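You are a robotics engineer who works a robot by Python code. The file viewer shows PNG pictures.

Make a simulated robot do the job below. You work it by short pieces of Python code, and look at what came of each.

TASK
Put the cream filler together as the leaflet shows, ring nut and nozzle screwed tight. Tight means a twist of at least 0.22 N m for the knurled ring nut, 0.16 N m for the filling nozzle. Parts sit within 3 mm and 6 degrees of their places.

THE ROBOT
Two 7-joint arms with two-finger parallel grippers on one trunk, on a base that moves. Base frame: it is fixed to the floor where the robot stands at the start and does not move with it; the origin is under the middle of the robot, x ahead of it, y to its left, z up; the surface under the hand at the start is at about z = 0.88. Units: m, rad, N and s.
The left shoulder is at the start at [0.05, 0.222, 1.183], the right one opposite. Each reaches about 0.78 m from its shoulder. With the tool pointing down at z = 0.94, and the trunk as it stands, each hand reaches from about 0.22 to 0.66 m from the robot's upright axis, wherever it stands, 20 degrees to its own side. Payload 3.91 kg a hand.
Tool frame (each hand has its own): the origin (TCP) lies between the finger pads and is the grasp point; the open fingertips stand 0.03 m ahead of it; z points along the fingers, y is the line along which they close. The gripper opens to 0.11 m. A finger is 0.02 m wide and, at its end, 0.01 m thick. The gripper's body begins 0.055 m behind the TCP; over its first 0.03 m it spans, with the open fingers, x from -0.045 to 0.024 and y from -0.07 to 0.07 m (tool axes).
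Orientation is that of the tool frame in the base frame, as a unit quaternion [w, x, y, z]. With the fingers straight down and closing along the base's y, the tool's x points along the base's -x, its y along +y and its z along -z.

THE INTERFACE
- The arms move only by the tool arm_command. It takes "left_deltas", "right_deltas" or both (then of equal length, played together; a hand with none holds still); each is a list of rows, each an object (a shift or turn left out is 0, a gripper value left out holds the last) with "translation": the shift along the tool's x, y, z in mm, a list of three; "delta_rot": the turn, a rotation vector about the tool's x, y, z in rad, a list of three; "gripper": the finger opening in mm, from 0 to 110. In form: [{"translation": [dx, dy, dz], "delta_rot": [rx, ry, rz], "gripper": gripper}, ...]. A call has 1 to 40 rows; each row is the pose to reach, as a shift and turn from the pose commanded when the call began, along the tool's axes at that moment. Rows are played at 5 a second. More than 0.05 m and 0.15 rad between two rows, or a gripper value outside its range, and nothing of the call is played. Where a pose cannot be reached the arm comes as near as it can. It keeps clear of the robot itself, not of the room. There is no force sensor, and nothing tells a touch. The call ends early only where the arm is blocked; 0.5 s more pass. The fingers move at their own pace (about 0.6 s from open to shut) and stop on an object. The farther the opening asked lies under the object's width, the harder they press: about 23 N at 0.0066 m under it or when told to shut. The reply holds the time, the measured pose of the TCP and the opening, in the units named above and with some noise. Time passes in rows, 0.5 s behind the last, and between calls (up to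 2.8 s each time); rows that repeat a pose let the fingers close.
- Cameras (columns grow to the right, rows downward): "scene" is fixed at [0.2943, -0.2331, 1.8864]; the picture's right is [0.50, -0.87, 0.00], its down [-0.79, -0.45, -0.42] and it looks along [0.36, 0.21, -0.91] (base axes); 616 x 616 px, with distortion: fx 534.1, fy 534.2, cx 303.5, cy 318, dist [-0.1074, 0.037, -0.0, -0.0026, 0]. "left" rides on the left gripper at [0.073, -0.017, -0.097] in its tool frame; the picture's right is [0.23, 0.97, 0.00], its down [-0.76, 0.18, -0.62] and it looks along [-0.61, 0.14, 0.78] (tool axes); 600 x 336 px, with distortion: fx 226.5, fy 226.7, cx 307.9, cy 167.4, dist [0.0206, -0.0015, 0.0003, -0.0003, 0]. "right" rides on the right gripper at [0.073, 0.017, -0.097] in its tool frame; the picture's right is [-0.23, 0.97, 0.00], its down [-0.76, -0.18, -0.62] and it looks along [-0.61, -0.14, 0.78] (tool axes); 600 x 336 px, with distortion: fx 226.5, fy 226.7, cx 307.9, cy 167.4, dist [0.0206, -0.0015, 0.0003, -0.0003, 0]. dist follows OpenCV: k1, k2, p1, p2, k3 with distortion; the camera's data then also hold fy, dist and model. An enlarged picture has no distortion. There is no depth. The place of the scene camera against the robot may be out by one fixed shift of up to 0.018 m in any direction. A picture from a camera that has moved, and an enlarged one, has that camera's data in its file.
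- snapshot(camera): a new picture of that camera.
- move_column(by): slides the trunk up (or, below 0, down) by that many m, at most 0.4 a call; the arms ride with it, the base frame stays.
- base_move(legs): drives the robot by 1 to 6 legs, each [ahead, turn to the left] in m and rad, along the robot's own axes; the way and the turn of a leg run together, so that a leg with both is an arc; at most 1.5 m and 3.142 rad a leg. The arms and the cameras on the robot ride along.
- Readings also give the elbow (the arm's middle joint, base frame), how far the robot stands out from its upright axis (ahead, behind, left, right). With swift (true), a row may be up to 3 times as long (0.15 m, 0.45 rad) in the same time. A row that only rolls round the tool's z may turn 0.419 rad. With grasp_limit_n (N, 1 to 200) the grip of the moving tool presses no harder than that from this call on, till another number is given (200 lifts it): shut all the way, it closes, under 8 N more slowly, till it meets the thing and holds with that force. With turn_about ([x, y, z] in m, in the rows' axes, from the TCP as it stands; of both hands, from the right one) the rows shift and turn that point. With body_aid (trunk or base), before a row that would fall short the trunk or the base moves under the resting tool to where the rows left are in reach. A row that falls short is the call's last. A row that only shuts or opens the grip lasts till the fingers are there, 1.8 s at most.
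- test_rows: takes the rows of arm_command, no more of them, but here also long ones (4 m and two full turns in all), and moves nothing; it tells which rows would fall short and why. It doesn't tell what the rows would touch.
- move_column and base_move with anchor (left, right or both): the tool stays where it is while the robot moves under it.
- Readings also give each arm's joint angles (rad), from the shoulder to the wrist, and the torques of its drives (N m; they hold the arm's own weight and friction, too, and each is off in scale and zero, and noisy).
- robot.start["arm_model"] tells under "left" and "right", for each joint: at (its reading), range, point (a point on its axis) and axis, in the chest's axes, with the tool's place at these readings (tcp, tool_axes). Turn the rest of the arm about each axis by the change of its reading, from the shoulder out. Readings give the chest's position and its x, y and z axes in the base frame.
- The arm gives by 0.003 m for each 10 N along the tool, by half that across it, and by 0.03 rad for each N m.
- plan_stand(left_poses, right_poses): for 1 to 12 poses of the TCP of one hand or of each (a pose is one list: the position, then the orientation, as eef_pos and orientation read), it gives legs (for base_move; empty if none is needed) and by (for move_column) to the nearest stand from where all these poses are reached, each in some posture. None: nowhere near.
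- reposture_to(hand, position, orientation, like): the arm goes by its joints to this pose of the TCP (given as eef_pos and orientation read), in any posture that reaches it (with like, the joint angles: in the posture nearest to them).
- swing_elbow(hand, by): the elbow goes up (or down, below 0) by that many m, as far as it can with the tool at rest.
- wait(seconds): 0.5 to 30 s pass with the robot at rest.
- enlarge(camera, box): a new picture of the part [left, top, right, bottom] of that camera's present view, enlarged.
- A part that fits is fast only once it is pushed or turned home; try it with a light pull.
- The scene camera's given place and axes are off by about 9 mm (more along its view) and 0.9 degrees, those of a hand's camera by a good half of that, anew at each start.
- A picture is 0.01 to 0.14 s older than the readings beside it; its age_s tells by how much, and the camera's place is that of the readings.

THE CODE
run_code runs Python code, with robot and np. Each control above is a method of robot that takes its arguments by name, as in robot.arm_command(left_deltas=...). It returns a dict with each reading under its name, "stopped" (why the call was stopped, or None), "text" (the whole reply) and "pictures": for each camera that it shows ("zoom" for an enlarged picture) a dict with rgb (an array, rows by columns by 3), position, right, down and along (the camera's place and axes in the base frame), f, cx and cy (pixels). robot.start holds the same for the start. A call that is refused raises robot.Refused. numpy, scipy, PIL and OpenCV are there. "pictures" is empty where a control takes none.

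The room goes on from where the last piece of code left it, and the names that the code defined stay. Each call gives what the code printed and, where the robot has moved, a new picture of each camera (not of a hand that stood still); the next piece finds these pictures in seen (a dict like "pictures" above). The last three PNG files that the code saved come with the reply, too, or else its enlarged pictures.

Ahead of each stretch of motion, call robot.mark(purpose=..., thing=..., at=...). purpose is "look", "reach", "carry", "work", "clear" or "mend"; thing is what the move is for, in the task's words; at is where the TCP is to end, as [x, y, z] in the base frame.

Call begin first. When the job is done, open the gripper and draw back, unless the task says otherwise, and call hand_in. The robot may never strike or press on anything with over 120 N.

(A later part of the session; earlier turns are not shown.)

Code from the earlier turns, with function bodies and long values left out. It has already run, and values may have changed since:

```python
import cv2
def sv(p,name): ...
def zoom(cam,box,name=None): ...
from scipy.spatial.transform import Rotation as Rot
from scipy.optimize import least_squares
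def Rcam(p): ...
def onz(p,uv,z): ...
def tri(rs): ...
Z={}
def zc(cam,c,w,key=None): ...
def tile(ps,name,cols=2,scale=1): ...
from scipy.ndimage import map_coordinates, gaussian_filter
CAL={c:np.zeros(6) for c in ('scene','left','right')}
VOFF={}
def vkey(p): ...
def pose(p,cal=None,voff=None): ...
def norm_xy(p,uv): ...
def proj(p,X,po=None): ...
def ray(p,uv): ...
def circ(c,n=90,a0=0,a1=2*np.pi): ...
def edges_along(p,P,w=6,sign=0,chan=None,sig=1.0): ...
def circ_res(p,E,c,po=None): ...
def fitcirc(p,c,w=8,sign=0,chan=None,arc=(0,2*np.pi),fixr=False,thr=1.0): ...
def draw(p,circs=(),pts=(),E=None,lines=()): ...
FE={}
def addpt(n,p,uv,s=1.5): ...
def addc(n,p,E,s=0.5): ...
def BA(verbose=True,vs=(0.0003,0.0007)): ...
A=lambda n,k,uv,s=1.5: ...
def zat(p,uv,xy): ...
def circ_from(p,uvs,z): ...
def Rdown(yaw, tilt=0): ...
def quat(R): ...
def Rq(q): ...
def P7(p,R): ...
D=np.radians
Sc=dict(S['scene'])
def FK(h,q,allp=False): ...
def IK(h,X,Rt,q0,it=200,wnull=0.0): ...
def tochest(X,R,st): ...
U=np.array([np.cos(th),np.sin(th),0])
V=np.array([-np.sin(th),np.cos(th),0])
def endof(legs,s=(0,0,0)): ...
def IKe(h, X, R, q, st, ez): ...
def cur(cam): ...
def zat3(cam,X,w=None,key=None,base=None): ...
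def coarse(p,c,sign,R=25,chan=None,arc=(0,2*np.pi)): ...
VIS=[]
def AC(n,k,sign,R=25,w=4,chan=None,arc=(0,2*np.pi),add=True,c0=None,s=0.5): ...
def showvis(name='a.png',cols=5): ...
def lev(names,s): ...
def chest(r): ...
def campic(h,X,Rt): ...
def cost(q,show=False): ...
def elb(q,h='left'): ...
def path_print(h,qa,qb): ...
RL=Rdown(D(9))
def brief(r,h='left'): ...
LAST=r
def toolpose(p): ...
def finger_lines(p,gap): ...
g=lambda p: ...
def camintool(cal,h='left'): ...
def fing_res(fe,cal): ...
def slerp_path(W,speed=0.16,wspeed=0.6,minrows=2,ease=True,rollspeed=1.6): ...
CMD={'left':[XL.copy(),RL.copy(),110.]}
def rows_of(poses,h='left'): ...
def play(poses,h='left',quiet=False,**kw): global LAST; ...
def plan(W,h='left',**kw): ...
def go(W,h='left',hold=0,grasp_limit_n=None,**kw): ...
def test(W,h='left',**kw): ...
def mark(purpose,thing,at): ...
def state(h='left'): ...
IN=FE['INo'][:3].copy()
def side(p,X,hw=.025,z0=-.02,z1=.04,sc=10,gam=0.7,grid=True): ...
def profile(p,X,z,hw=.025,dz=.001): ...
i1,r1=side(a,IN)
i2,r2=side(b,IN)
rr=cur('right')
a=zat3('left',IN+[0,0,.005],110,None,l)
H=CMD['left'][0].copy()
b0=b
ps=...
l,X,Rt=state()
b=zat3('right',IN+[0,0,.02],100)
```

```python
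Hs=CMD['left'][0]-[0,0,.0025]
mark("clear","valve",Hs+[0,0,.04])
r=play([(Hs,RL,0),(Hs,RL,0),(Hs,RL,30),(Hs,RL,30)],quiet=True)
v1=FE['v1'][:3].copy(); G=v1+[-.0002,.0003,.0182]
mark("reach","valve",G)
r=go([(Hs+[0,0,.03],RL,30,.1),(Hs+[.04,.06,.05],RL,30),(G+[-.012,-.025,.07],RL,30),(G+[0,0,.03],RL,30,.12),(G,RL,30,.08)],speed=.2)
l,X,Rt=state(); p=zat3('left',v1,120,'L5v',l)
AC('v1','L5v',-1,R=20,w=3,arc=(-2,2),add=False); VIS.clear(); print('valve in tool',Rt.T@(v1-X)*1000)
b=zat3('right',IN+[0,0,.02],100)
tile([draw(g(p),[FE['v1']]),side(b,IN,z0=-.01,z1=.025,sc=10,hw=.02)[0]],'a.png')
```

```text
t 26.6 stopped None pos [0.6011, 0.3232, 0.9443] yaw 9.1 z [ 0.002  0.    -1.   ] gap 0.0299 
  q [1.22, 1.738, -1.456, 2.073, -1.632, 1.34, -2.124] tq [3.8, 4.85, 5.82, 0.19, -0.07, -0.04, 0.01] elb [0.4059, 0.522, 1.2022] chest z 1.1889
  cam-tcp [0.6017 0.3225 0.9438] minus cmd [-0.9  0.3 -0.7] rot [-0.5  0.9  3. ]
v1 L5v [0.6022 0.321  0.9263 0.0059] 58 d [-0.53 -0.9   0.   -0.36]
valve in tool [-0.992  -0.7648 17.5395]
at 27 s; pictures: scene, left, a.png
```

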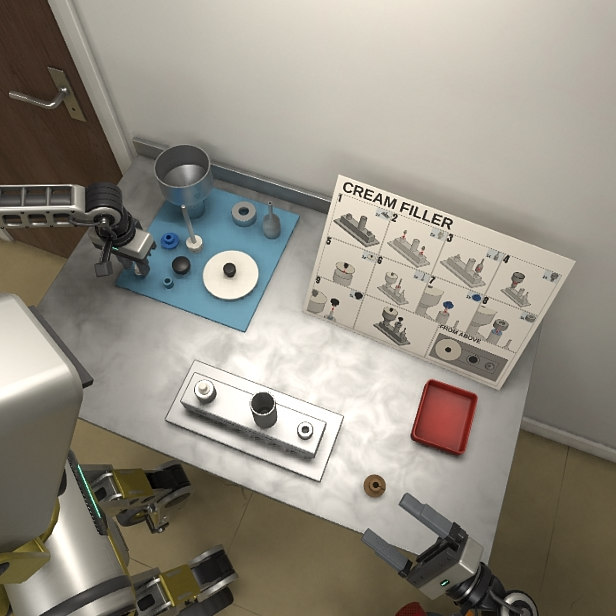

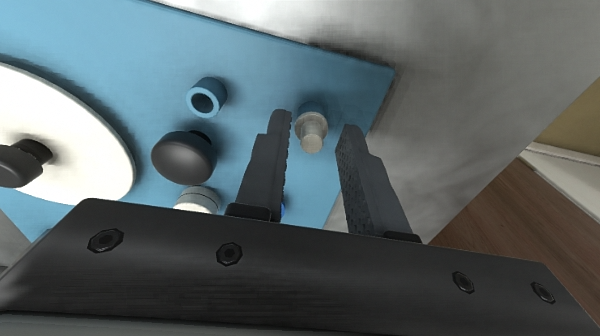

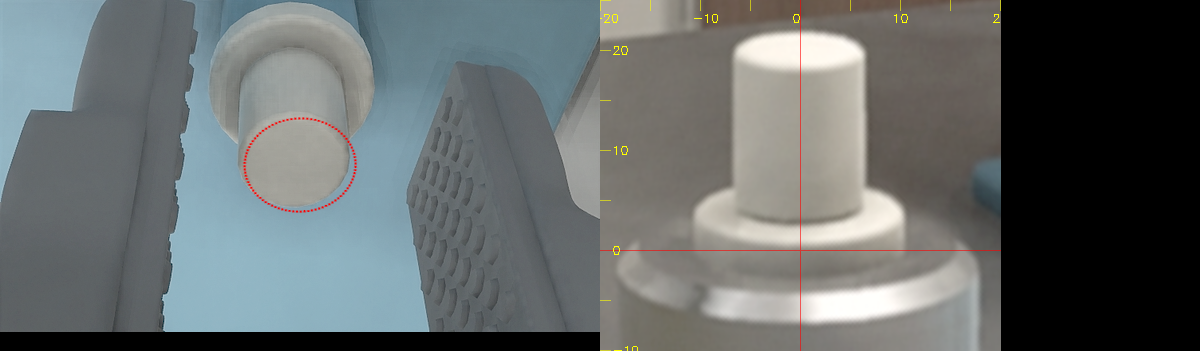

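```python
G=CMD['left'][0]+[.0007,-.0013,0]
play([(G,RL,20),(G,RL,0),(G,RL,0)],quiet=True); print(LAST['left_finger_gap'])
OUT=FE['OUTo'][:3].copy()
mark("carry","valve",OUT+[0,0,.036])
r=go([(G+[0,0,.032],RL,0,.08),(G+[-.02,-.04,.085],RL,0),([.555,.05,1.05],RL,0),([.528,-.10,1.055],RL,0),(OUT+[.008,-.002,.082],RL,0,.15),(OUT+[0,0,.062],RL,0,.08)],speed=.2)
l,X,Rt=state(); rr=cur('right')
a=zat3('left',OUT+[0,0,.010],100,'L6out',l); b=zat3('right',OUT+[0,0,.015],100,'R6out',rr)
i1,r1=side(a,OUT);i2,r2=side(b,OUT); print(r1,r2); tile([i1,i2],'a.png'); tile([g(a)],'b.png',1)
for z in(-.010,.014,.018,.026): print(z,profile(b,OUT,z))
```

```text
0.0117
t 31.7 stopped None pos [0.476, -0.1456, 1.0236] yaw 9.1 z [ 0.002  0.    -1.   ] gap 0.0117 
  q [1.534, 0.166, -1.45, 1.576, -1.607, 1.686, -1.065] tq [13.4, 0.81, 6.65, 0.35, -0.09, -0.06, 0.0] elb [0.5558, 0.1292, 1.1811] chest z 1.1892
  cam-tcp [ 0.475  -0.1453  1.0229] minus cmd [-2.  -0.6 -0.1] rot [ 1.3 -0.   3.3]
[ 0.4333 -0.9013  0.    ] [ 0.8905 -0.4549  0.    ]
-0.01 [(np.float64(-13.8), -10.0), (np.float64(-9.3), 2.1), (np.float64(-6.9), 1.8), (np.float64(-6.0), 6.8), (np.float64(-3.1), 2.6), (np.float64(-1.2), -5.4), (np.float64(-0.5), -4.1), (np.float64(0.2), -1.9), (np.float64(14.5), 10.6)]
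0.014 [(np.float64(-19.0), 4.6), (np.float64(-5.4), -1.8), (np.float64(4.6), 11.3)]
0.018 [(np.float64(-19.1), 10.9), (np.float64(-5.4), -3.8), (np.float64(-0.1), -1.6), (np.float64(4.6), 10.7)]
0.026 [(np.float64(-19.1), 5.0), (np.float64(-10.9), 8.5), (np.float64(-8.7), -2.2), (np.float64(-7.4), -2.3), (np.float64(-4.9), -2.9), (np.float64(-2.9), -3.0), (np.float64(-2.2), -2.9), (np.float64(9.9), 12.2), (np.float64(16.0), -2.0), (np.float64(16.8), -2.0), (np.float64(18.2), -3.0), (np.float64(19.0), -2.7), (np.float64(19.6), -2.7), (np.float64(20.3), -2.1), (np.float64(21.3), -2.2), (np.float64(21.9), -2.3)]
at 32 s; pictures: scene, left, a.png, b.png
```

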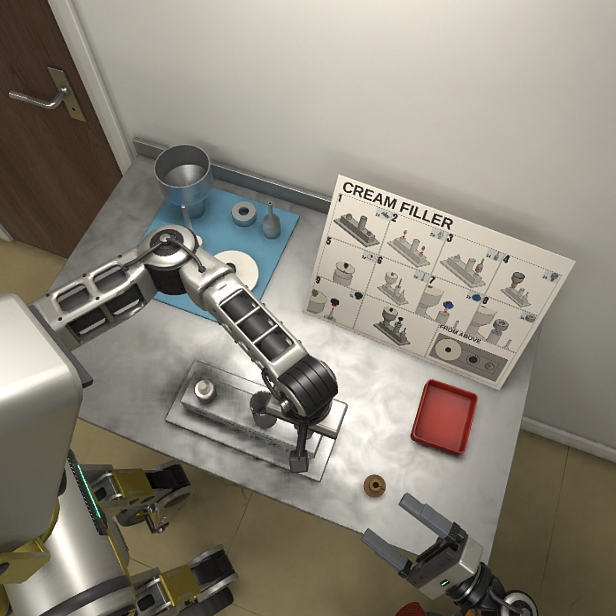

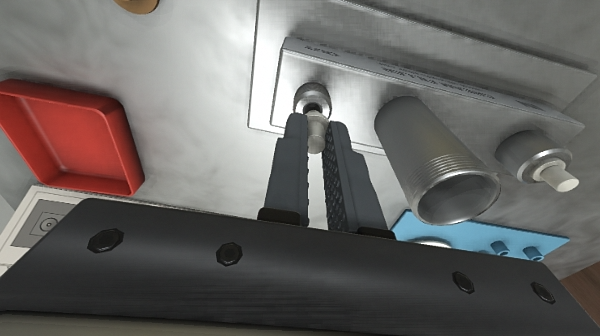

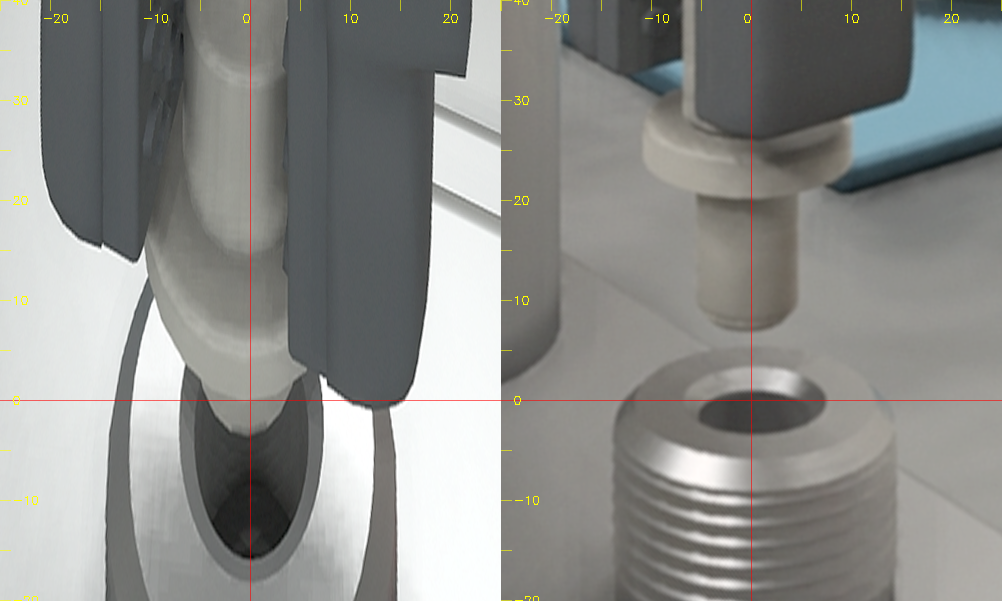

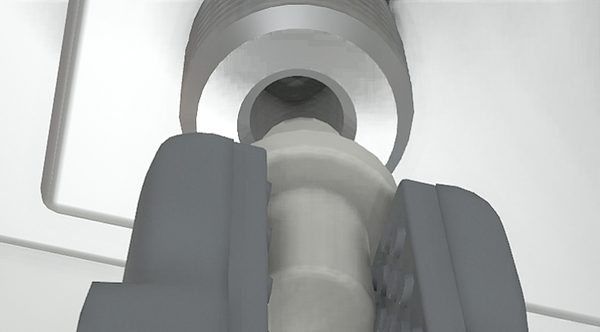

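```python
zat3('left',FE['cyli'],130,'L6cyl',l); zat3('left',FE['INo'],100,'L6in',l)
H=CMD['left'][0]+[.0010,.0002,0]
mark("work","valve",H-[0,0,.027])
r=go([(H-[0,0,.007],RL,0,.05),(H-[0,0,.0275],RL,0,.03)],hold=1)
l,X,Rt=state(); b=zat3('right',OUT+[0,0,.015],100)
tile([side(b,OUT,z0=-.025,z1=.025)[0]],'a.png',1)
AC('OUTo','L6out',-1,R=15,w=3,arc=(1.3,5.3));AC('cyli','L6cyl',1,R=25,w=4);AC('INo','L4in',-1,R=15,w=3,arc=(1.2,5.2)); showvis('b.png')
BA(False); print({c:(CAL[c]*1000).round(1) for c in CAL}); print([(n,FE[n]) for n in('INo','OUTo','cyli','nozt','nuto','hopi','blueh')])
```

```text
t 33.4 stopped None pos [0.4773, -0.144, 0.9981] yaw 8.9 z [ 0.    -0.004 -1.   ] gap 0.0117 
  q [1.492, 0.176, -1.484, 1.583, -1.648, 1.642, -1.072] tq [10.51, 0.89, 3.98, -0.26, -0.37, 0.07, -0.03] elb [0.5558, 0.1329, 1.1672] chest z 1.1893
  cam-tcp [ 0.4768 -0.145   0.998 ] minus cmd [-1.1 -0.5  2.5] rot [-3.7  0.7  2.6]
OUTo L6out [ 0.4765 -0.145   0.9611  0.0119] 87 d [-0.42 -0.31  0.   -0.06]
cyli L6cyl [ 0.4652 -0.0709  1.0306  0.0187] 72 d [-0.5  -0.34  0.    0.02]
INo L4in [0.4469 0.0424 0.9706 0.016 ] 69 d [-1.27 -0.73  0.   -0.02]
{'scene': array([-0.7, 11.3, 12.8, -1.9, 12.4, -3.6]), 'left': array([-4.2, -0.5, 10.7, -5.9,  4.9, -0. ]), 'right': array([ 1.2, -1.2,  5.7,  0.6, -5.9,  2.2])}
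[('INo', array([0.4481, 0.043 , 0.9704, 0.016 ])), ('OUTo', array([ 0.4767, -0.145 ,  0.9609,  0.012 ])), ('cyli', array([ 0.4655, -0.0708,  1.0305,  0.0187])), ('nozt', array([0.8317, 0.1396, 0.9935, 0.0041])), ('nuto', array([0.8348, 0.2129, 0.9126, 0.0257])), ('hopi', array([0.7956, 0.321 , 1.0383, 0.0538])), ('blueh', array([0.6976, 0.315 , 0.9126, 0.0054]))]
at 33 s; pictures: scene, left, a.png, b.png
```

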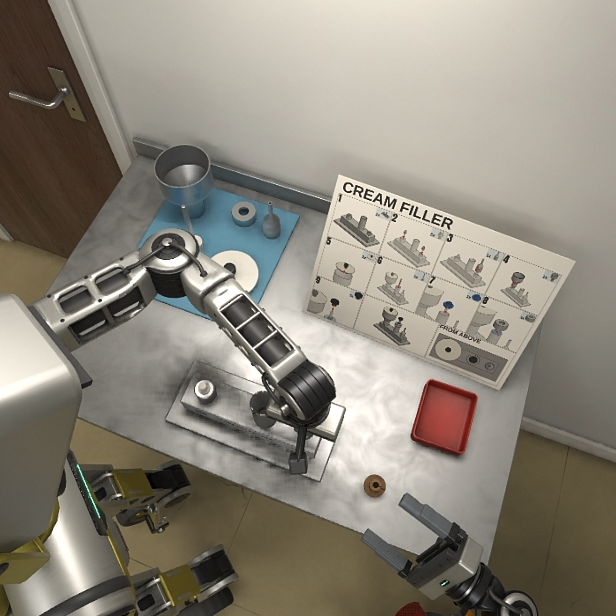

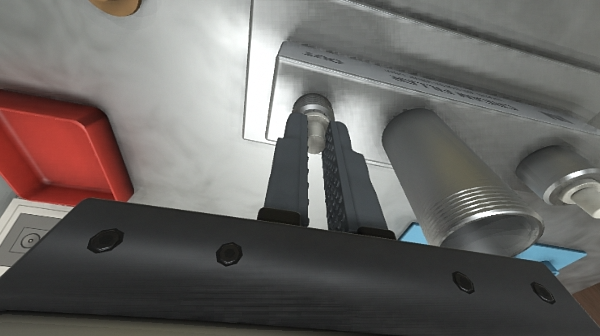

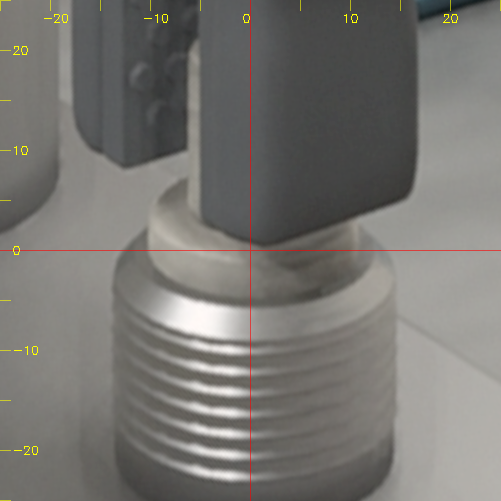

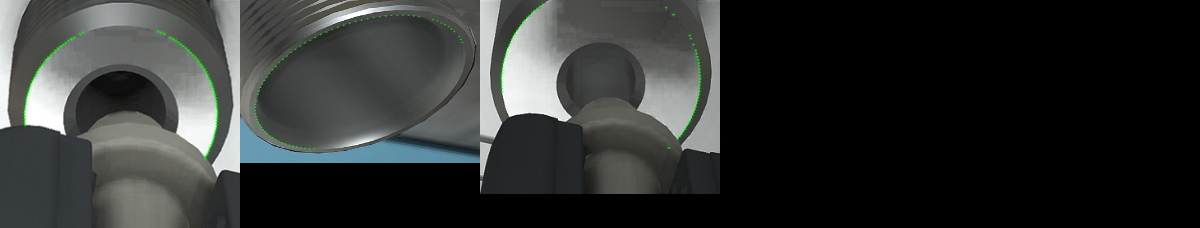

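```python
rr=cur('right'); s=cur('scene')
NZ=np.r_[FE['nozt'][:2],.886]; NT=np.r_[FE['nuto'][:2],.886]; HP=np.r_[FE['hopi'][:2],.886]
b=zat3('right',NZ+[0,.02,.05],100,'Rnoz',rr); h=zat3('right',HP+[0,0,.08],120,'Rhop',rr)
tile([side(b,NZ,hw=.035,z0=-.01,z1=.115,sc=5)[0],side(Z['L1n'],NZ,hw=.035,z0=-.01,z1=.115,sc=5)[0],side(Z['S0nut'],NZ,hw=.035,z0=-.01,z1=.115,sc=5)[0]],'a.png',3)
tile([side(h,HP,hw=.07,z0=-.01,z1=.17,sc=4)[0],side(Z['S0hop'],HP,hw=.07,z0=-.01,z1=.17,sc=4)[0]],'b.png',2)
tile([b,h],'c.png')
```

```text
at 33 s; pictures: a.png, b.png, c.png
```

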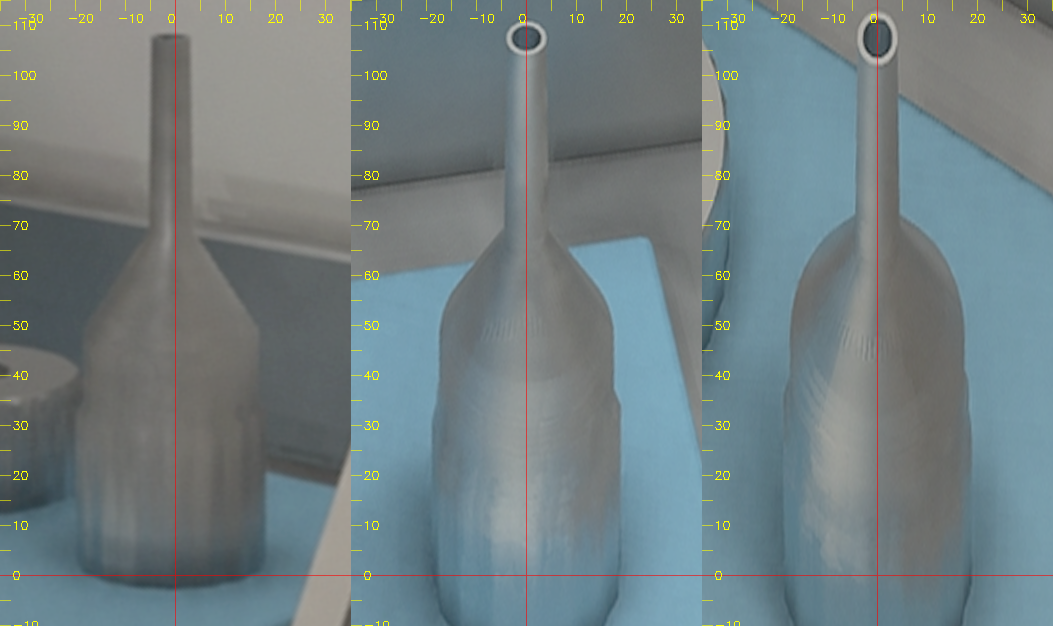

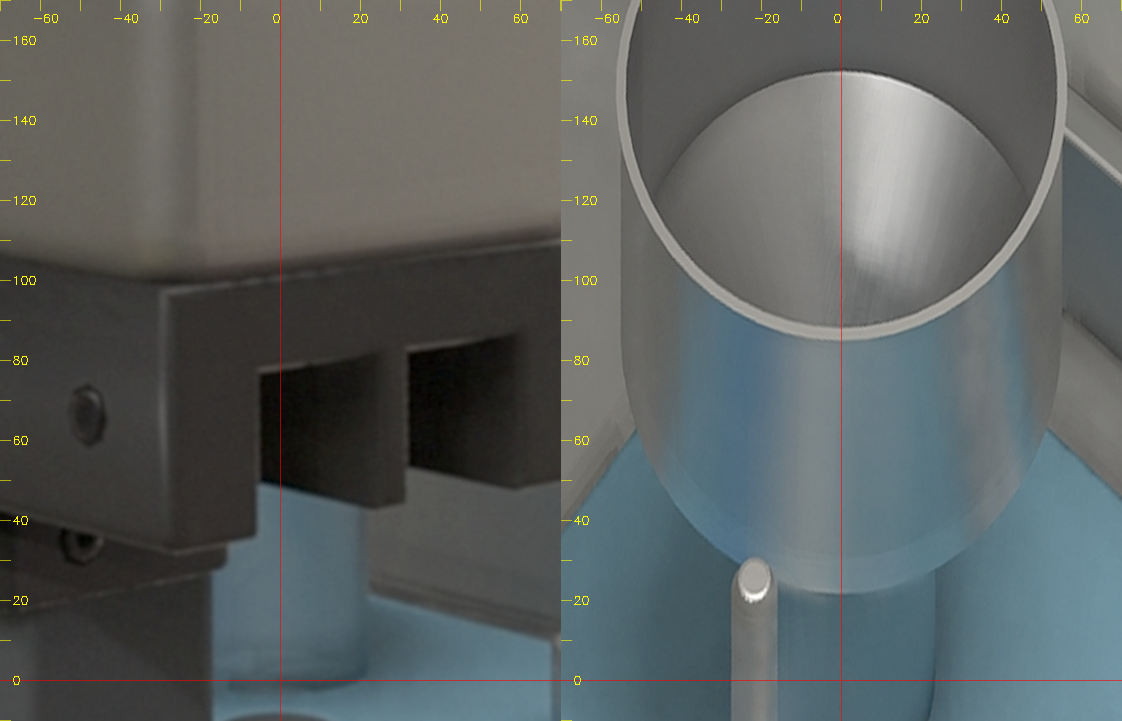

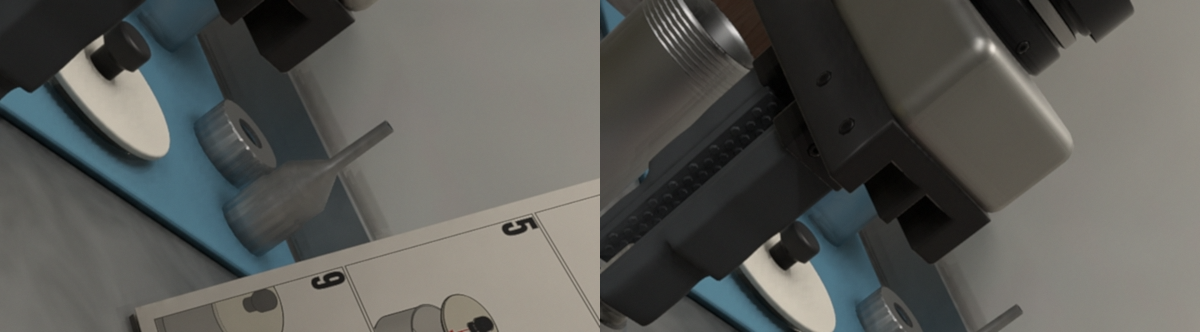

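```python
def uvz(X): X=np.array(X); return np.array([X@U,X@V,X[2]])
def W_(u,v,z): return U*u+V*v+np.array([0,0,z])
print('leaflet BL',uvz(onz(Sc,(303,311),.88)),'BR',uvz(onz(Sc,(500,389),.88)))
# top left corner: same v as bottom left
o,d=ray(Sc,(339.5,175)); vBL=onz(Sc,(303,311),.88)@V; t=(vBL-o@V)/(d@V); print('TL',uvz(o+t*d))
print('backsplash foot',uvz(onz(Z['S0nut'],(400,145),.88)),uvz(onz(Z['S0nut'],(600,215),.88)))
print('noz',uvz(NZ),'nut',uvz(NT),'hop',uvz(HP))
ub=onz(Z['S0nut'],(400,145),.88)@U; o,d=ray(Z['S0nut'],(400,78)); print('splash top',uvz(o+d*(ub-o@U)/(d@U)))
C0,CM=chest(LAST)
G=NZ+[0,0,.056]
test([(OUT+[0,0,.075],RL,40,.1),([.54,-.115,1.065],RL,54),([.70,.08,1.07],RL,54),(G+[-.02,-.003,.105],RL,54),(G+[0,0,.07],RL,54),(G,RL,54,.1)],speed=.2)
```

```text
leaflet BL [ 0.6938 -0.118   0.88  ] BR [ 0.6771 -0.5398  0.88  ]
TL [ 0.8705 -0.118   1.1075]
backsplash foot [0.9441 0.0582 0.88  ] [ 0.9418 -0.0265  0.88  ]
noz [0.8433 0.0122 0.886 ] nut [0.8574 0.0842 0.886 ] hop [0.835 0.197 0.886]
splash top [0.9441 0.0563 0.9213]
20 rows
every row is in reach
at 33 s; pictures: scene
```

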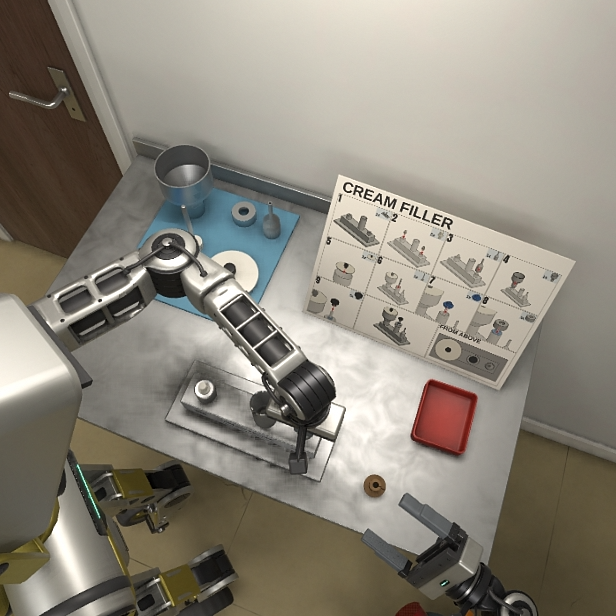

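```python
Hs=CMD['left'][0]+[0,0,.0015]
mark("clear","valve",Hs+[0,0,.04])
play([(Hs,RL,28),(Hs,RL,28)],quiet=True)
G=NZ+[0,0,.057]
mark("reach","filling nozzle",G)
r=go([(Hs+[0,0,.035],RL,30,.1),([.54,-.115,1.07],RL,45),([.70,.08,1.075],RL,54),(G+[-.02,-.003,.105],RL,54),(G+[0,0,.07],RL,54,.15),(G,RL,54,.09)],speed=.2)
l,X,Rt=state(); p=zat3('left',NZ+[0,0,.025],160,'L7n',l); rr=cur('right'); b=zat3('right',NZ+[0,0,.06],100,None,rr)
print('noz in tool',Rt.T@(NZ-X)*1000)
tile([draw(g(p),[np.r_[NZ,.0188],np.r_[NZ+[0,0,.035],.0188],np.r_[NZ+[0,0,.049],.0175]]),side(b,NZ,hw=.05,z0=-.01,z1=.125,sc=4)[0]],'a.png')
```

```text
t 38.9 stopped None pos [0.8312, 0.1394, 0.942] yaw 9.1 z [ 0.  0. -1.] gap 0.0526 
  q [1.405, 0.656, -1.405, 0.703, -1.703, 1.511, -2.431] tq [15.33, 1.19, 4.18, 0.45, -0.06, -0.07, -0.03] elb [0.578, 0.2745, 1.1519] chest z 1.1892
  cam-tcp [0.831  0.1394 0.9417] minus cmd [-0.7 -0.3 -1.3] rot [-0.8  1.   1.2]
noz in tool [-0.8197  0.179  55.7116]
at 39 s; pictures: scene, left, a.png
```

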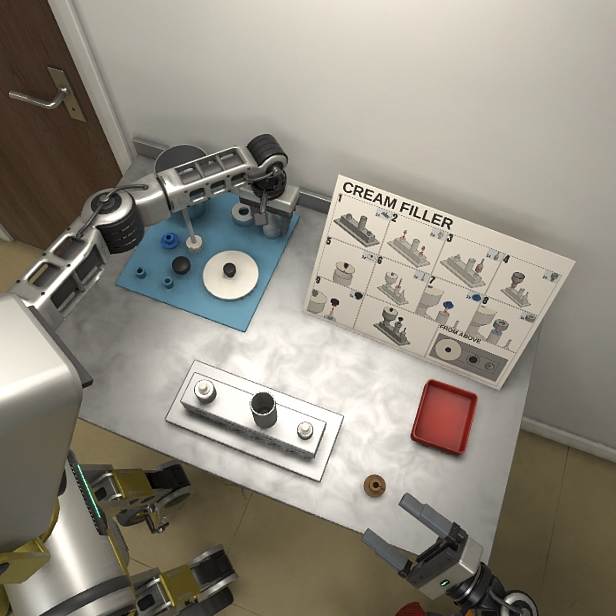

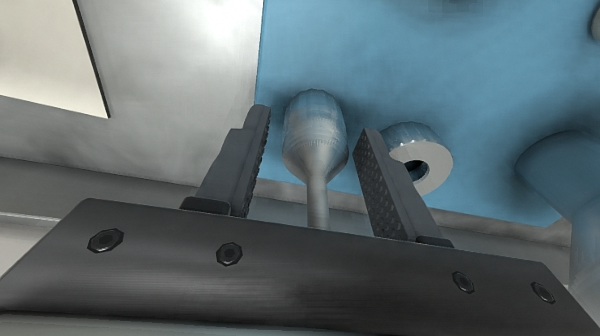

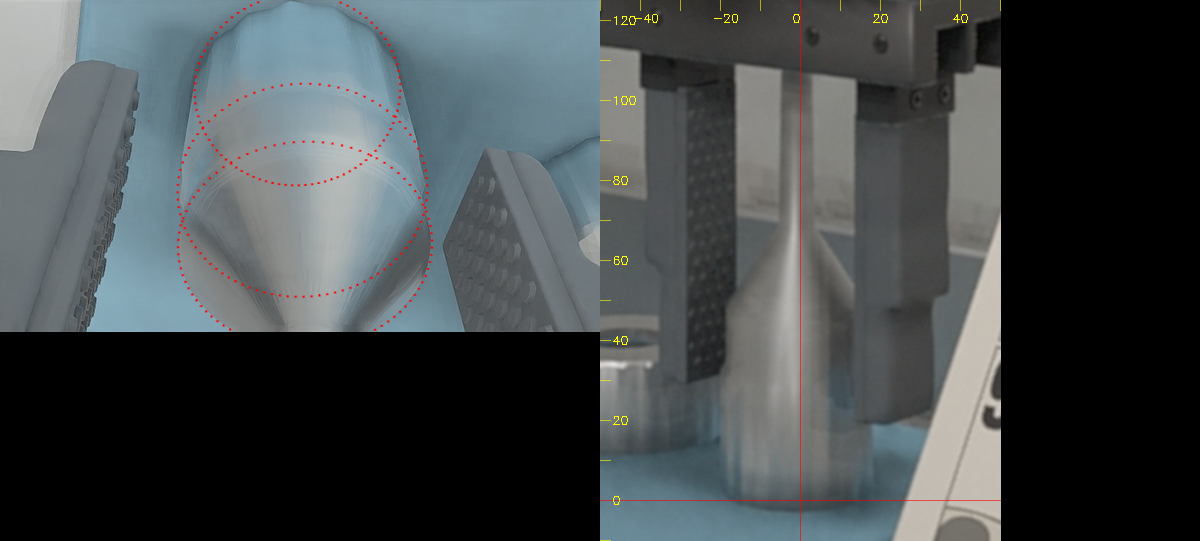

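```python
zat3('left',FE['nuto'],110,'L7nut',l); zc('left',(545,170),110,'L7hop')
G=CMD['left'][0]+[.0005,0,0]
play([(G,RL,38),(G,RL,0),(G,RL,0)],quiet=True); print(LAST['left_finger_gap'])
OUT=FE['OUTo'][:3].copy()
mark("carry","filling nozzle",OUT+[0,0,.05])
Y=lambda a:Rdown(D(a))
HV=OUT+[.001,0,.083]
Wp=[(G+[0,0,.03],RL,0,.08),(G+[-.035,-.01,.09],Y(30),0),([.68,.05,1.07],Y(95),0),([.55,-.115,1.078],Y(165),0),(HV+[.008,-.003,.025],Y(205),0),(HV,Y(212),0,.06)]
test(Wp,speed=.2,wspeed=.72)
try: r=go(Wp,speed=.18,wspeed=1.3)
except robot.Refused as e:
    print('refused',e); r=go(Wp,speed=.2,wspeed=.72)
l,X,Rt=state(); rr=cur('right')
a=zat3('left',OUT+[0,0,.020],130,'L8out',l); b=zat3('right',OUT+[0,0,.025],100,'R8out',rr)
i1,r1=side(a,OUT,z1=.05,hw=.03,sc=8);i2,r2=side(b,OUT,z1=.05,hw=.03,sc=8); print(r1,r2); tile([i1,i2],'a.png'); tile([g(a)],'b.png',1)
for z in(-.010,.01,.032,.04): print(z,profile(b,OUT,z))
```

```text
0.0374
30 rows
left hand would fall short: row 25, 26, 27, 28, 29, 30 (row 25: joint 7 at its end (1 is at the shoulder); short by 0.004 m and 1.274 rad; another posture of the arm reaches the last pose; with body_aid the robot looks for a place from which the rows are in reach)
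refused row 4 steps farther than a row can; nothing moved
t 46.1 stopped None pos [0.4772, -0.1447, 1.0435] yaw -148.0 z [ 0.004 -0.001 -1.   ] gap 0.0374 
  q [1.637, 0.169, -1.501, 1.567, -1.508, 1.653, 2.471] tq [13.65, 1.28, 6.94, -0.29, -0.1, -0.02, 0.03] elb [0.5542, 0.1321, 1.2082] chest z 1.1892
  cam-tcp [ 0.4776 -0.1451  1.0441] minus cmd [-0.1 -0.2  0.2] rot [ 1.2 -3.9 -1.4]
[-0.7447  0.6674  0.    ] [ 0.8906 -0.4548  0.    ]
-0.01 [(np.float64(-14.0), -8.5), (np.float64(-9.4), 1.5), (np.float64(-6.0), 5.2), (np.float64(-4.7), -2.5), (np.float64(-4.1), 2.1), (np.float64(-3.4), 1.8), (np.float64(-2.8), 1.7), (np.float64(-2.0), -3.6), (np.float64(-1.2), -4.9), (np.float64(-0.5), -3.9), (np.float64(14.4), 9.7)]
0.01 [(np.float64(-19.8), -2.8), (np.float64(-19.2), 10.6), (np.float64(-6.5), 2.6), (np.float64(-4.6), -1.9), (np.float64(6.3), 8.2)]
0.032 [(np.float64(-20.4), -8.6), (np.float64(-18.3), -1.5), (np.float64(-13.8), 1.4), (np.float64(10.1), 2.6), (np.float64(14.8), 4.8), (np.float64(17.4), 8.8)]
0.04 [(np.float64(-20.5), -10.0), (np.float64(14.7), 4.4), (np.float64(17.5), -21.1)]
at 46 s; pictures: scene, left, a.png, b.png
```

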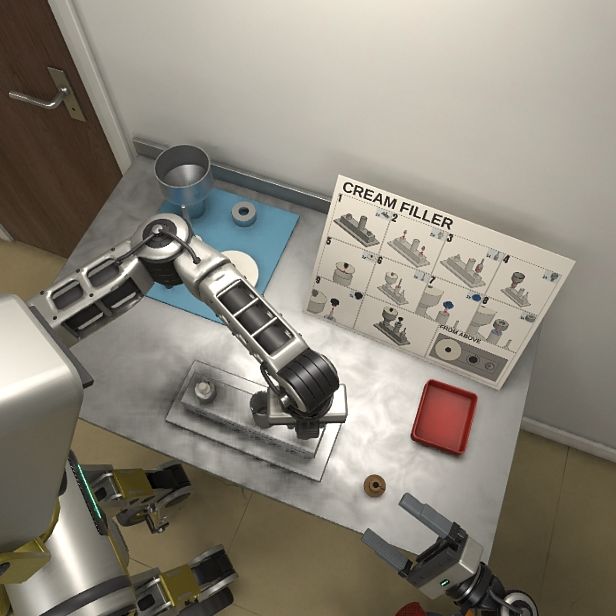

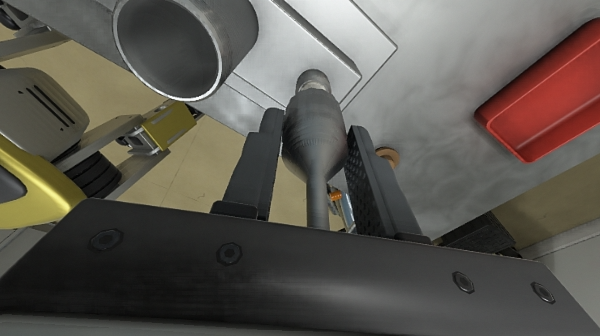

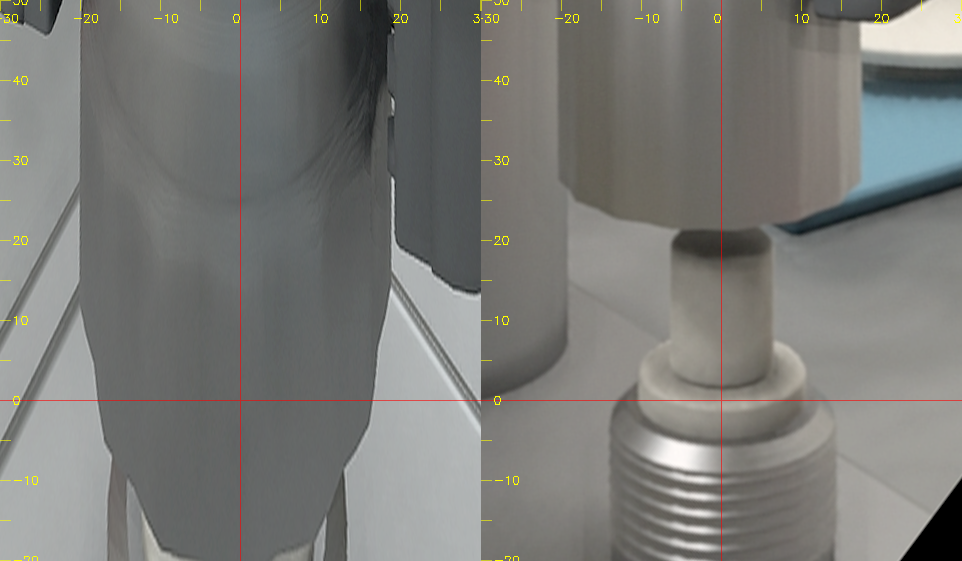

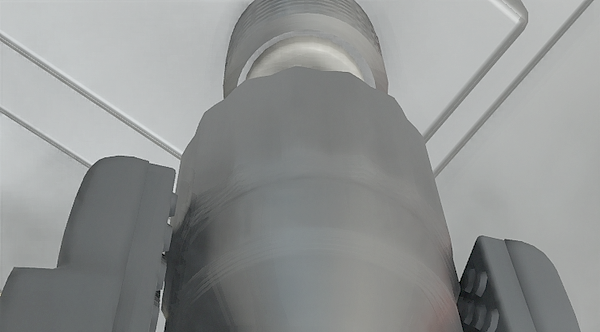

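```python
def rows_of(poses,h='left'):
    X0,R0,_=CMD[h]; out=[]; prev=np.zeros(3)
    for X,R,g_ in poses:
        rv=Rot.from_matrix(R0.T@R).as_rotvec(); n=np.linalg.norm(rv)
        if n>1e-6: rv=min((rv*(n+2*np.pi*k)/n for k in(-2,-1,0,1)),key=lambda v:np.linalg.norm(v-prev))
        prev=rv
        out.append(dict(translation=[float(v) for v in R0.T@(np.array(X)-X0)*1000],delta_rot=[float(v) for v in rv],gripper=float(np.clip(g_,0,110))))
    return out
p=Z['L8out']
pts=[(182,153),(204,115),(246,79),(298,67),(349,73),(393,98),(423,137)]
cn=circ_from(p,pts,OUT[2]+.027); print('nozzle rim',cn,(cn[:2]-OUT[:2])*1000,'in tool',Rt.T@(cn[:3]-X)*1000)
def fitfix(p,pts,z,r,c0): 
    s=least_squares(lambda x:circ_res(p,np.array(pts,float),np.r_[x,z,r]),c0[:2],x_scale=1e-3); return s.x
cn2=fitfix(p,pts,OUT[2]+.027,.0192,cn); print('fixed r',(cn2-OUT[:2])*1000,'in tool',Rt.T@(np.r_[cn2,cn[2]]-X)*1000)
c=AC('OUTo','L8out',0,R=12,w=3,arc=(D(-30),D(125)),add=False)
FE['vc']=np.r_[OUT+[0,0,.001],.0105]; c=AC('vc','L8out',-1,R=12,w=3,arc=(D(-20),D(110)),add=False); showvis('a.png')
zat3('left',FE['cyli'],150,'L8cyl',l); AC('cyli','L8cyl',1,R=25,w=4,add=False);showvis('b.png')
```

```text
nozzle rim [ 0.4761 -0.1467  0.9879  0.0193] [-0.6241 -1.7038] in tool [-2.2917  0.4725 56.1876]
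fixed r [-0.5424 -1.6094] in tool [-2.1725  0.4356 56.188 ]
OUTo L8out [ 0.4781 -0.1452  0.9609  0.0113] 73 d [ 1.36 -0.23  0.   -0.7 ]
vc L8out [ 0.479  -0.1446  0.9619  0.0106] 119 d [2.25 0.39 0.   0.07]
cyli L8cyl [ 0.4678 -0.0705  1.0305  0.0188] 87 d [2.26 0.26 0.   0.06]
at 46 s; pictures: a.png, b.png
```

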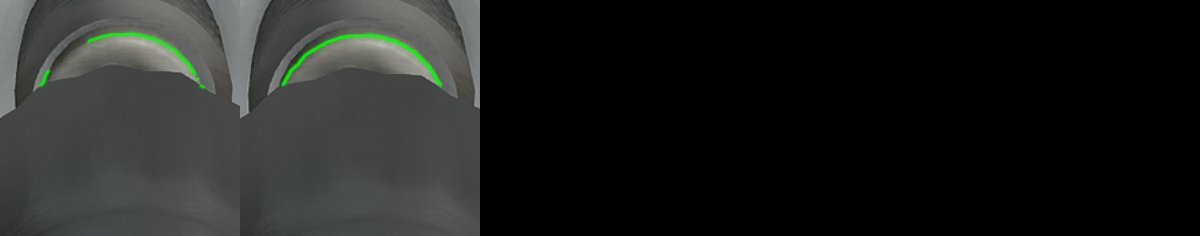

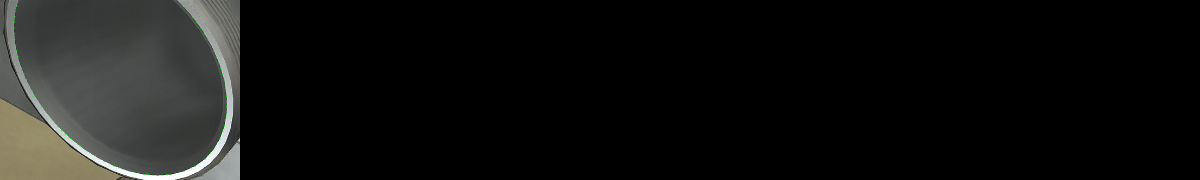

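```python
AC('cyli','L8cyl',1,R=25,w=4); AC('nuto','L7nut',0,R=20,w=3,arc=(-1.8,1.0),add=False); showvis('a.png')
BA(False); print({c:(CAL[c]*1000).round(1) for c in CAL}); print([(n,FE[n]) for n in('INo','OUTo','cyli','nozt','nuto','hopi','blueh')])
for k,v in VOFF.items(): print(k[0],np.array(k[1:4]),(v*1000).round(1))
OUT=FE['OUTo'][:3].copy()
cn2=fitfix(p,pts,OUT[2]+.027,.0192,cn); c=AC('vc','L8out',-1,R=12,w=3,arc=(D(-20),D(110)),add=False); VIS.clear()
print('nozzle minus collar',(cn2-c[:2])*1000,'collar-OUT',(c[:2]-OUT[:2])*1000)
def intool(p,uv,zt,r=None):
    # circle of a held part in tool coordinates, from edge points at tool depth zt
    o,R=camintool(CAL); xy=norm_xy(p,uv); Dd=np.c_[xy,np.ones(len(xy))]@R.T; P=(o+Dd*((zt-o[2])/Dd[:,2])[:,None])[:,:2]
    s=least_squares(lambda x:np.linalg.norm(P-x[:2],axis=1)-(r or x[2]),[0,0,r or .02],x_scale=1e-3); return s.x
print('in tool',intool(p,pts,.056)*1000,intool(p,pts,.056,.0192)*1000)
```

```text
cyli L8cyl [ 0.4678 -0.0705  1.0305  0.0188] 87 d [2.26 0.26 0.   0.06]
nuto L7nut [0.8341 0.213  0.9126 0.0261] 21 d [-0.76  0.06  0.    0.35]
{'scene': array([ 0.1, 10.6, 13.2, -1.9, 12.1, -4.1]), 'left': array([-4.5,  0.1, 11.4, -6. ,  5.7, -0.2]), 'right': array([ 1.5, -0.5,  6.4,  0.8, -5.2,  1.9])}
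[('INo', array([0.4491, 0.0429, 0.9703, 0.016 ])), ('OUTo', array([ 0.4778, -0.145 ,  0.9607,  0.012 ])), ('cyli', array([ 0.4666, -0.0709,  1.0302,  0.0187])), ('nozt', array([0.8328, 0.1398, 0.9933, 0.0041])), ('nuto', array([0.8359, 0.2132, 0.9124, 0.0257])), ('hopi', array([0.7965, 0.3211, 1.0382, 0.0538])), ('blueh', array([0.6986, 0.3152, 0.9124, 0.0054]))]
left [0.2553 0.2188 1.3104] [ 0.4 -0.3 -0.9  0.4  0.9  0.1]
right [ 0.3287 -0.0189  1.3048] [-0.5 -0.1  0.1  0.4 -2.5 -0.4]
left [0.4577 0.1468 1.3114] [ 0.  -0.1  0.8  0.1 -0.8  0.2]
right [ 0.4056 -0.098   1.3041] [ 0.3  0.1 -0.1 -0.1  0.8  0.2]
left [0.541  0.233  1.1479] [-0.1 -0.   0.1 -0.2 -0.1 -0.4]
right [ 0.3265 -0.4366  1.1133] [ 0.1  0.1  0.  -0.3  0.5  0.2]
left [0.5436 0.2286 1.04  ] [ 0.   0.2 -0.6 -0.1  0.1 -0. ]
left [0.3781 0.0151 1.1348] [-0.   0.8  0.2 -0.5 -0.  -0. ]
left [ 0.4059 -0.1738  1.1196] [-0.2 -0.   0.   0.2 -0.2  0.2]
left [ 0.5299 -0.0924  1.1411] [-0.4  0.1  0.2 -0.1 -0.1 -0.1]
vc L8out [ 0.4778 -0.1448  0.9619  0.0105] 119 d [1.13 0.2  0.   0.05]
nozzle minus collar [-2.8675 -2.0758] collar-OUT [0.0437 0.2641]
in tool [-2.9888  0.3852 19.2365] [-2.9452  0.3713 19.2   ]
at 46 s; pictures: a.png
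```

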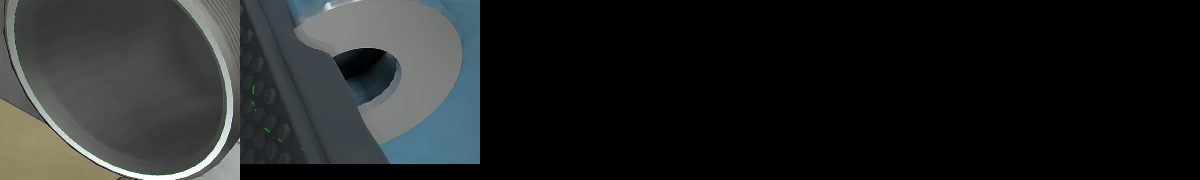

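```python
R_=CMD['left'][1]; H=CMD['left'][0]+[.0028,.0019,0]
mark("work","filling nozzle",H-[0,0,.04])
r=go([(H-[0,0,.008],R_,0,.04),(H-[0,0,.022],R_,0,.05),(H-[0,0,.033],R_,0,.025)],hold=1)
l,X,Rt=state(); b=zat3('right',OUT+[0,0,.01],100)
tile([side(b,OUT,z0=-.035,z1=.025,hw=.03,sc=8)[0]],'a.png',1)
for z in(-.022,-.018,.005,.015): print(z,profile(b,OUT,z))
```

```text
t 47.8 stopped None pos [0.4801, -0.143, 1.0118] yaw -148.0 z [ 0.004 -0.001 -1.   ] gap 0.0374 
  q [1.583, 0.183, -1.543, 1.581, -1.562, 1.6, 2.468] tq [13.58, 0.17, 6.81, -0.19, -0.06, 0.05, -0.02] elb [0.5552, 0.1368, 1.193] chest z 1.1892
  cam-tcp [ 0.4813 -0.1424  1.0104] minus cmd [ 0.8  0.7 -0.5] rot [ 1.7 -3.6  0.4]
-0.022 [(np.float64(-17.2), -2.4), (np.float64(-13.6), -4.9), (np.float64(-8.2), 2.6), (np.float64(-7.7), 2.7), (np.float64(-6.3), 5.3), (np.float64(-4.8), -2.9), (np.float64(-4.2), 2.6), (np.float64(-3.0), 3.4), (np.float64(-2.0), -4.2), (np.float64(-1.2), -5.1), (np.float64(-0.5), -3.5), (np.float64(0.9), -1.4), (np.float64(1.8), -1.5), (np.float64(9.2), -1.3), (np.float64(12.4), -1.4), (np.float64(13.8), 7.6), (np.float64(14.7), 4.8), (np.float64(15.8), 2.0), (np.float64(16.6), 1.9), (np.float64(18.0), 2.5)]
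-0.018 [(np.float64(-17.4), -2.0), (np.float64(-13.9), -3.3), (np.float64(-12.1), 1.8), (np.float64(-9.5), 1.9), (np.float64(-7.3), 2.1), (np.float64(-6.2), 5.0), (np.float64(-4.9), -2.4), (np.float64(-3.5), 2.2), (np.float64(-1.4), -5.0), (np.float64(-0.6), -3.7), (np.float64(13.4), -2.2), (np.float64(14.1), 12.0), (np.float64(14.9), 2.9), (np.float64(18.2), 2.2)]
0.005 [(np.float64(-22.2), 3.3), (np.float64(-21.3), 1.4), (np.float64(-20.8), 1.5), (np.float64(-20.3), 1.5), (np.float64(-19.2), 2.8), (np.float64(-18.6), -7.9), (np.float64(-16.4), -1.6), (np.float64(11.2), 1.6), (np.float64(11.7), 2.0), (np.float64(16.2), 3.4), (np.float64(18.9), 4.6)]
0.015 [(np.float64(-19.3), 7.2), (np.float64(-18.6), -11.8), (np.float64(-11.5), 2.7), (np.float64(-3.0), -2.0), (np.float64(9.9), -3.3), (np.float64(12.5), 4.2), (np.float64(13.3), -3.2), (np.float64(23.7), 5.8), (np.float64(24.3), 5.4)]
at 48 s; pictures: scene, left, a.png
```

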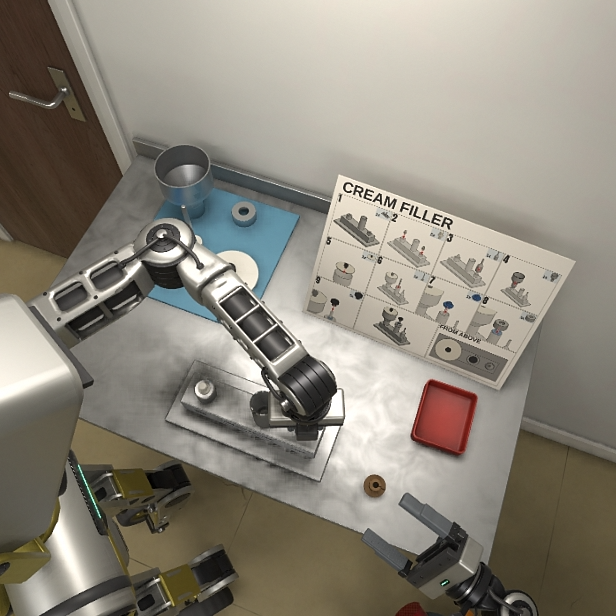

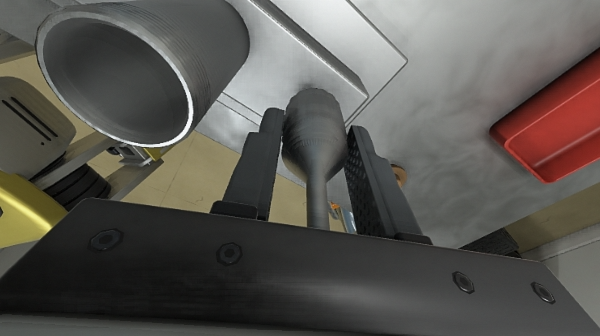

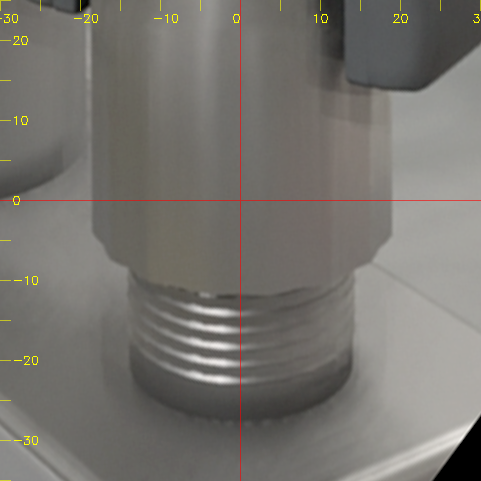

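```python
H=CMD['left'][0].copy()
r=go([(H-[0,0,.008],R_,0,.03)],hold=0)
l,X,Rt=state()
if (X-CMD['left'][0])[2]<.001:
    r=go([(H-[0,0,.014],R_,0,.03)],hold=0); l,X,Rt=state()
b=zat3('right',OUT+[0,0,.01],100)
tile([side(b,OUT,z0=-.035,z1=.025,hw=.03,sc=8)[0]],'a.png',1)
```

```text
t 48.7 stopped None pos [0.4801, -0.1439, 1.0033] yaw -148.1 z [-0.003 -0.003 -1.   ] gap 0.0374 
  q [1.567, 0.185, -1.552, 1.581, -1.574, 1.585, 2.464] tq [13.53, 1.43, 6.07, -0.41, -0.33, 0.65, -0.01] elb [0.5578, 0.1355, 1.1902] chest z 1.1892
  cam-tcp [ 0.4806 -0.1431  1.0033] minus cmd [0.1 0.  0.4] rot [-1.7 -1.7 -0.7]
t 49.4 stopped None pos [0.4805, -0.1453, 1.0009] yaw -148.1 z [-0.001 -0.002 -1.   ] gap 0.037 
  q [1.566, 0.183, -1.555, 1.58, -1.578, 1.583, 2.466] tq [10.4, 1.05, 3.82, -0.25, -0.12, 0.59, -0.03] elb [0.5557, 0.1341, 1.1871] chest z 1.1893
  cam-tcp [ 0.4805 -0.1442  1.0003] minus cmd [ 0.  -1.1  3.4] rot [-2.8 -2.2 -1.2]
at 49 s; pictures: scene, left, a.png
```

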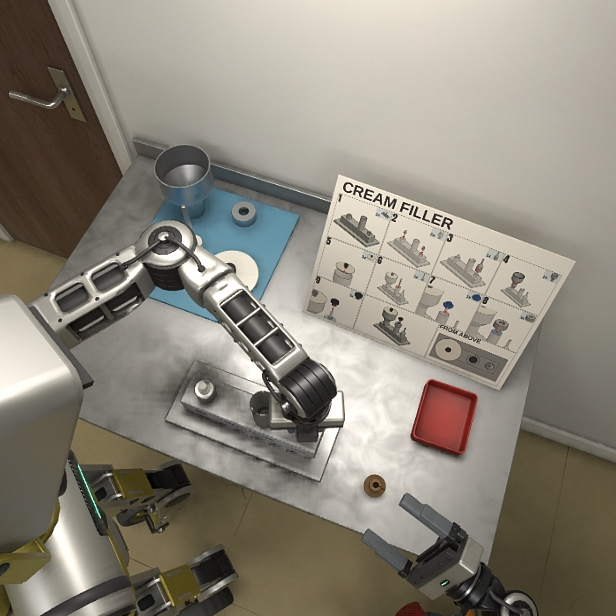

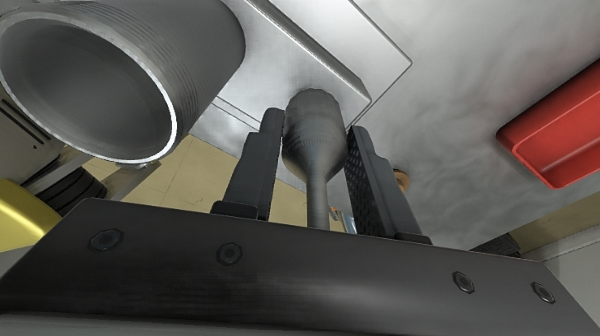

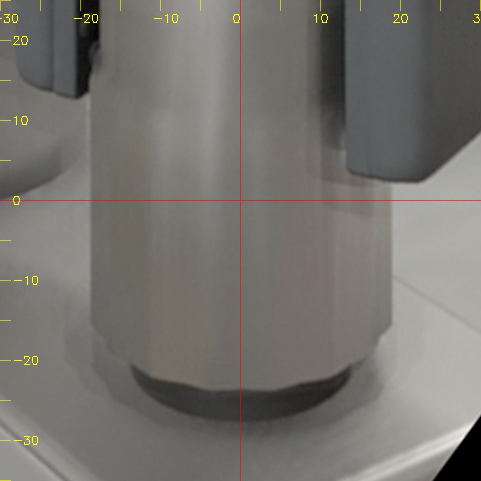

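```python
def yaw_of(R): return np.degrees(np.arctan2(-R[1,0],-R[0,0]))
def roll(deg,about=(0,0),step=0.3,pre=(),hold=0,gap=None,**kw):
    """turn clockwise seen from above by deg (tool +z), about a point given in tool x,y"""
    global LAST
    X0,R0,g0=CMD['left']; g_=g0 if gap is None else gap; a=D(deg); n=max(2,int(np.ceil(abs(a)/step))+1)
    w=np.ones(n); w[0]=w[-1]=.5; an=np.cumsum(w)/w.sum()*a; an=list(an)+[a]*hold
    rows=[dict(delta_rot=[0,0,0],gripper=float(p_)) for p_ in pre]+[dict(delta_rot=[0,0,float(t)],gripper=float(g_)) for t in an]
    c=np.array([about[0],about[1],0.])
    if np.abs(c).max()>0: kw['turn_about']=[float(v) for v in c]
    r=robot.arm_command(left_deltas=rows,**kw); LAST=r
    if r['stopped'] is None:
        R1=R0@Rot.from_euler('z',a).as_matrix(); CMD['left']=[X0+R0@c-R1@c,R1,g_]
    else: print('STOPPED',r['stopped'],r['text'])
    brief(r); return r
AB=(-.0027,.0002)
try: r=roll(150,AB,0.28,grasp_limit_n=14)
except robot.Refused as e:
    print('refused',e); r=roll(150,AB,0.145,grasp_limit_n=14)
l,X,Rt=state(); b1=zat3('right',OUT+[0,0,.01],100)
tile([side(q_,OUT,z0=-.035,z1=.025,hw=.03,sc=8)[0] for q_ in(b,b1)],'a.png',2)
```

```text
t 52.0 stopped None pos [0.4784, -0.1468, 0.9986] yaw 62.3 z [ 0.001 -0.002 -1.   ] gap 0.0364 
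  q [1.564, 0.171, -1.559, 1.571, -1.58, 1.58, -0.14] tq [11.29, -0.94, 5.17, 0.09, 0.0, -0.32, -0.08] elb [0.5558, 0.1314, 1.1857] chest z 1.1892
  cam-tcp [ 0.4765 -0.1469  0.9988] minus cmd [-0.7  0.3  1.9] rot [-3.1 -1.   8.1]
at 52 s; pictures: scene, left, a.png
```

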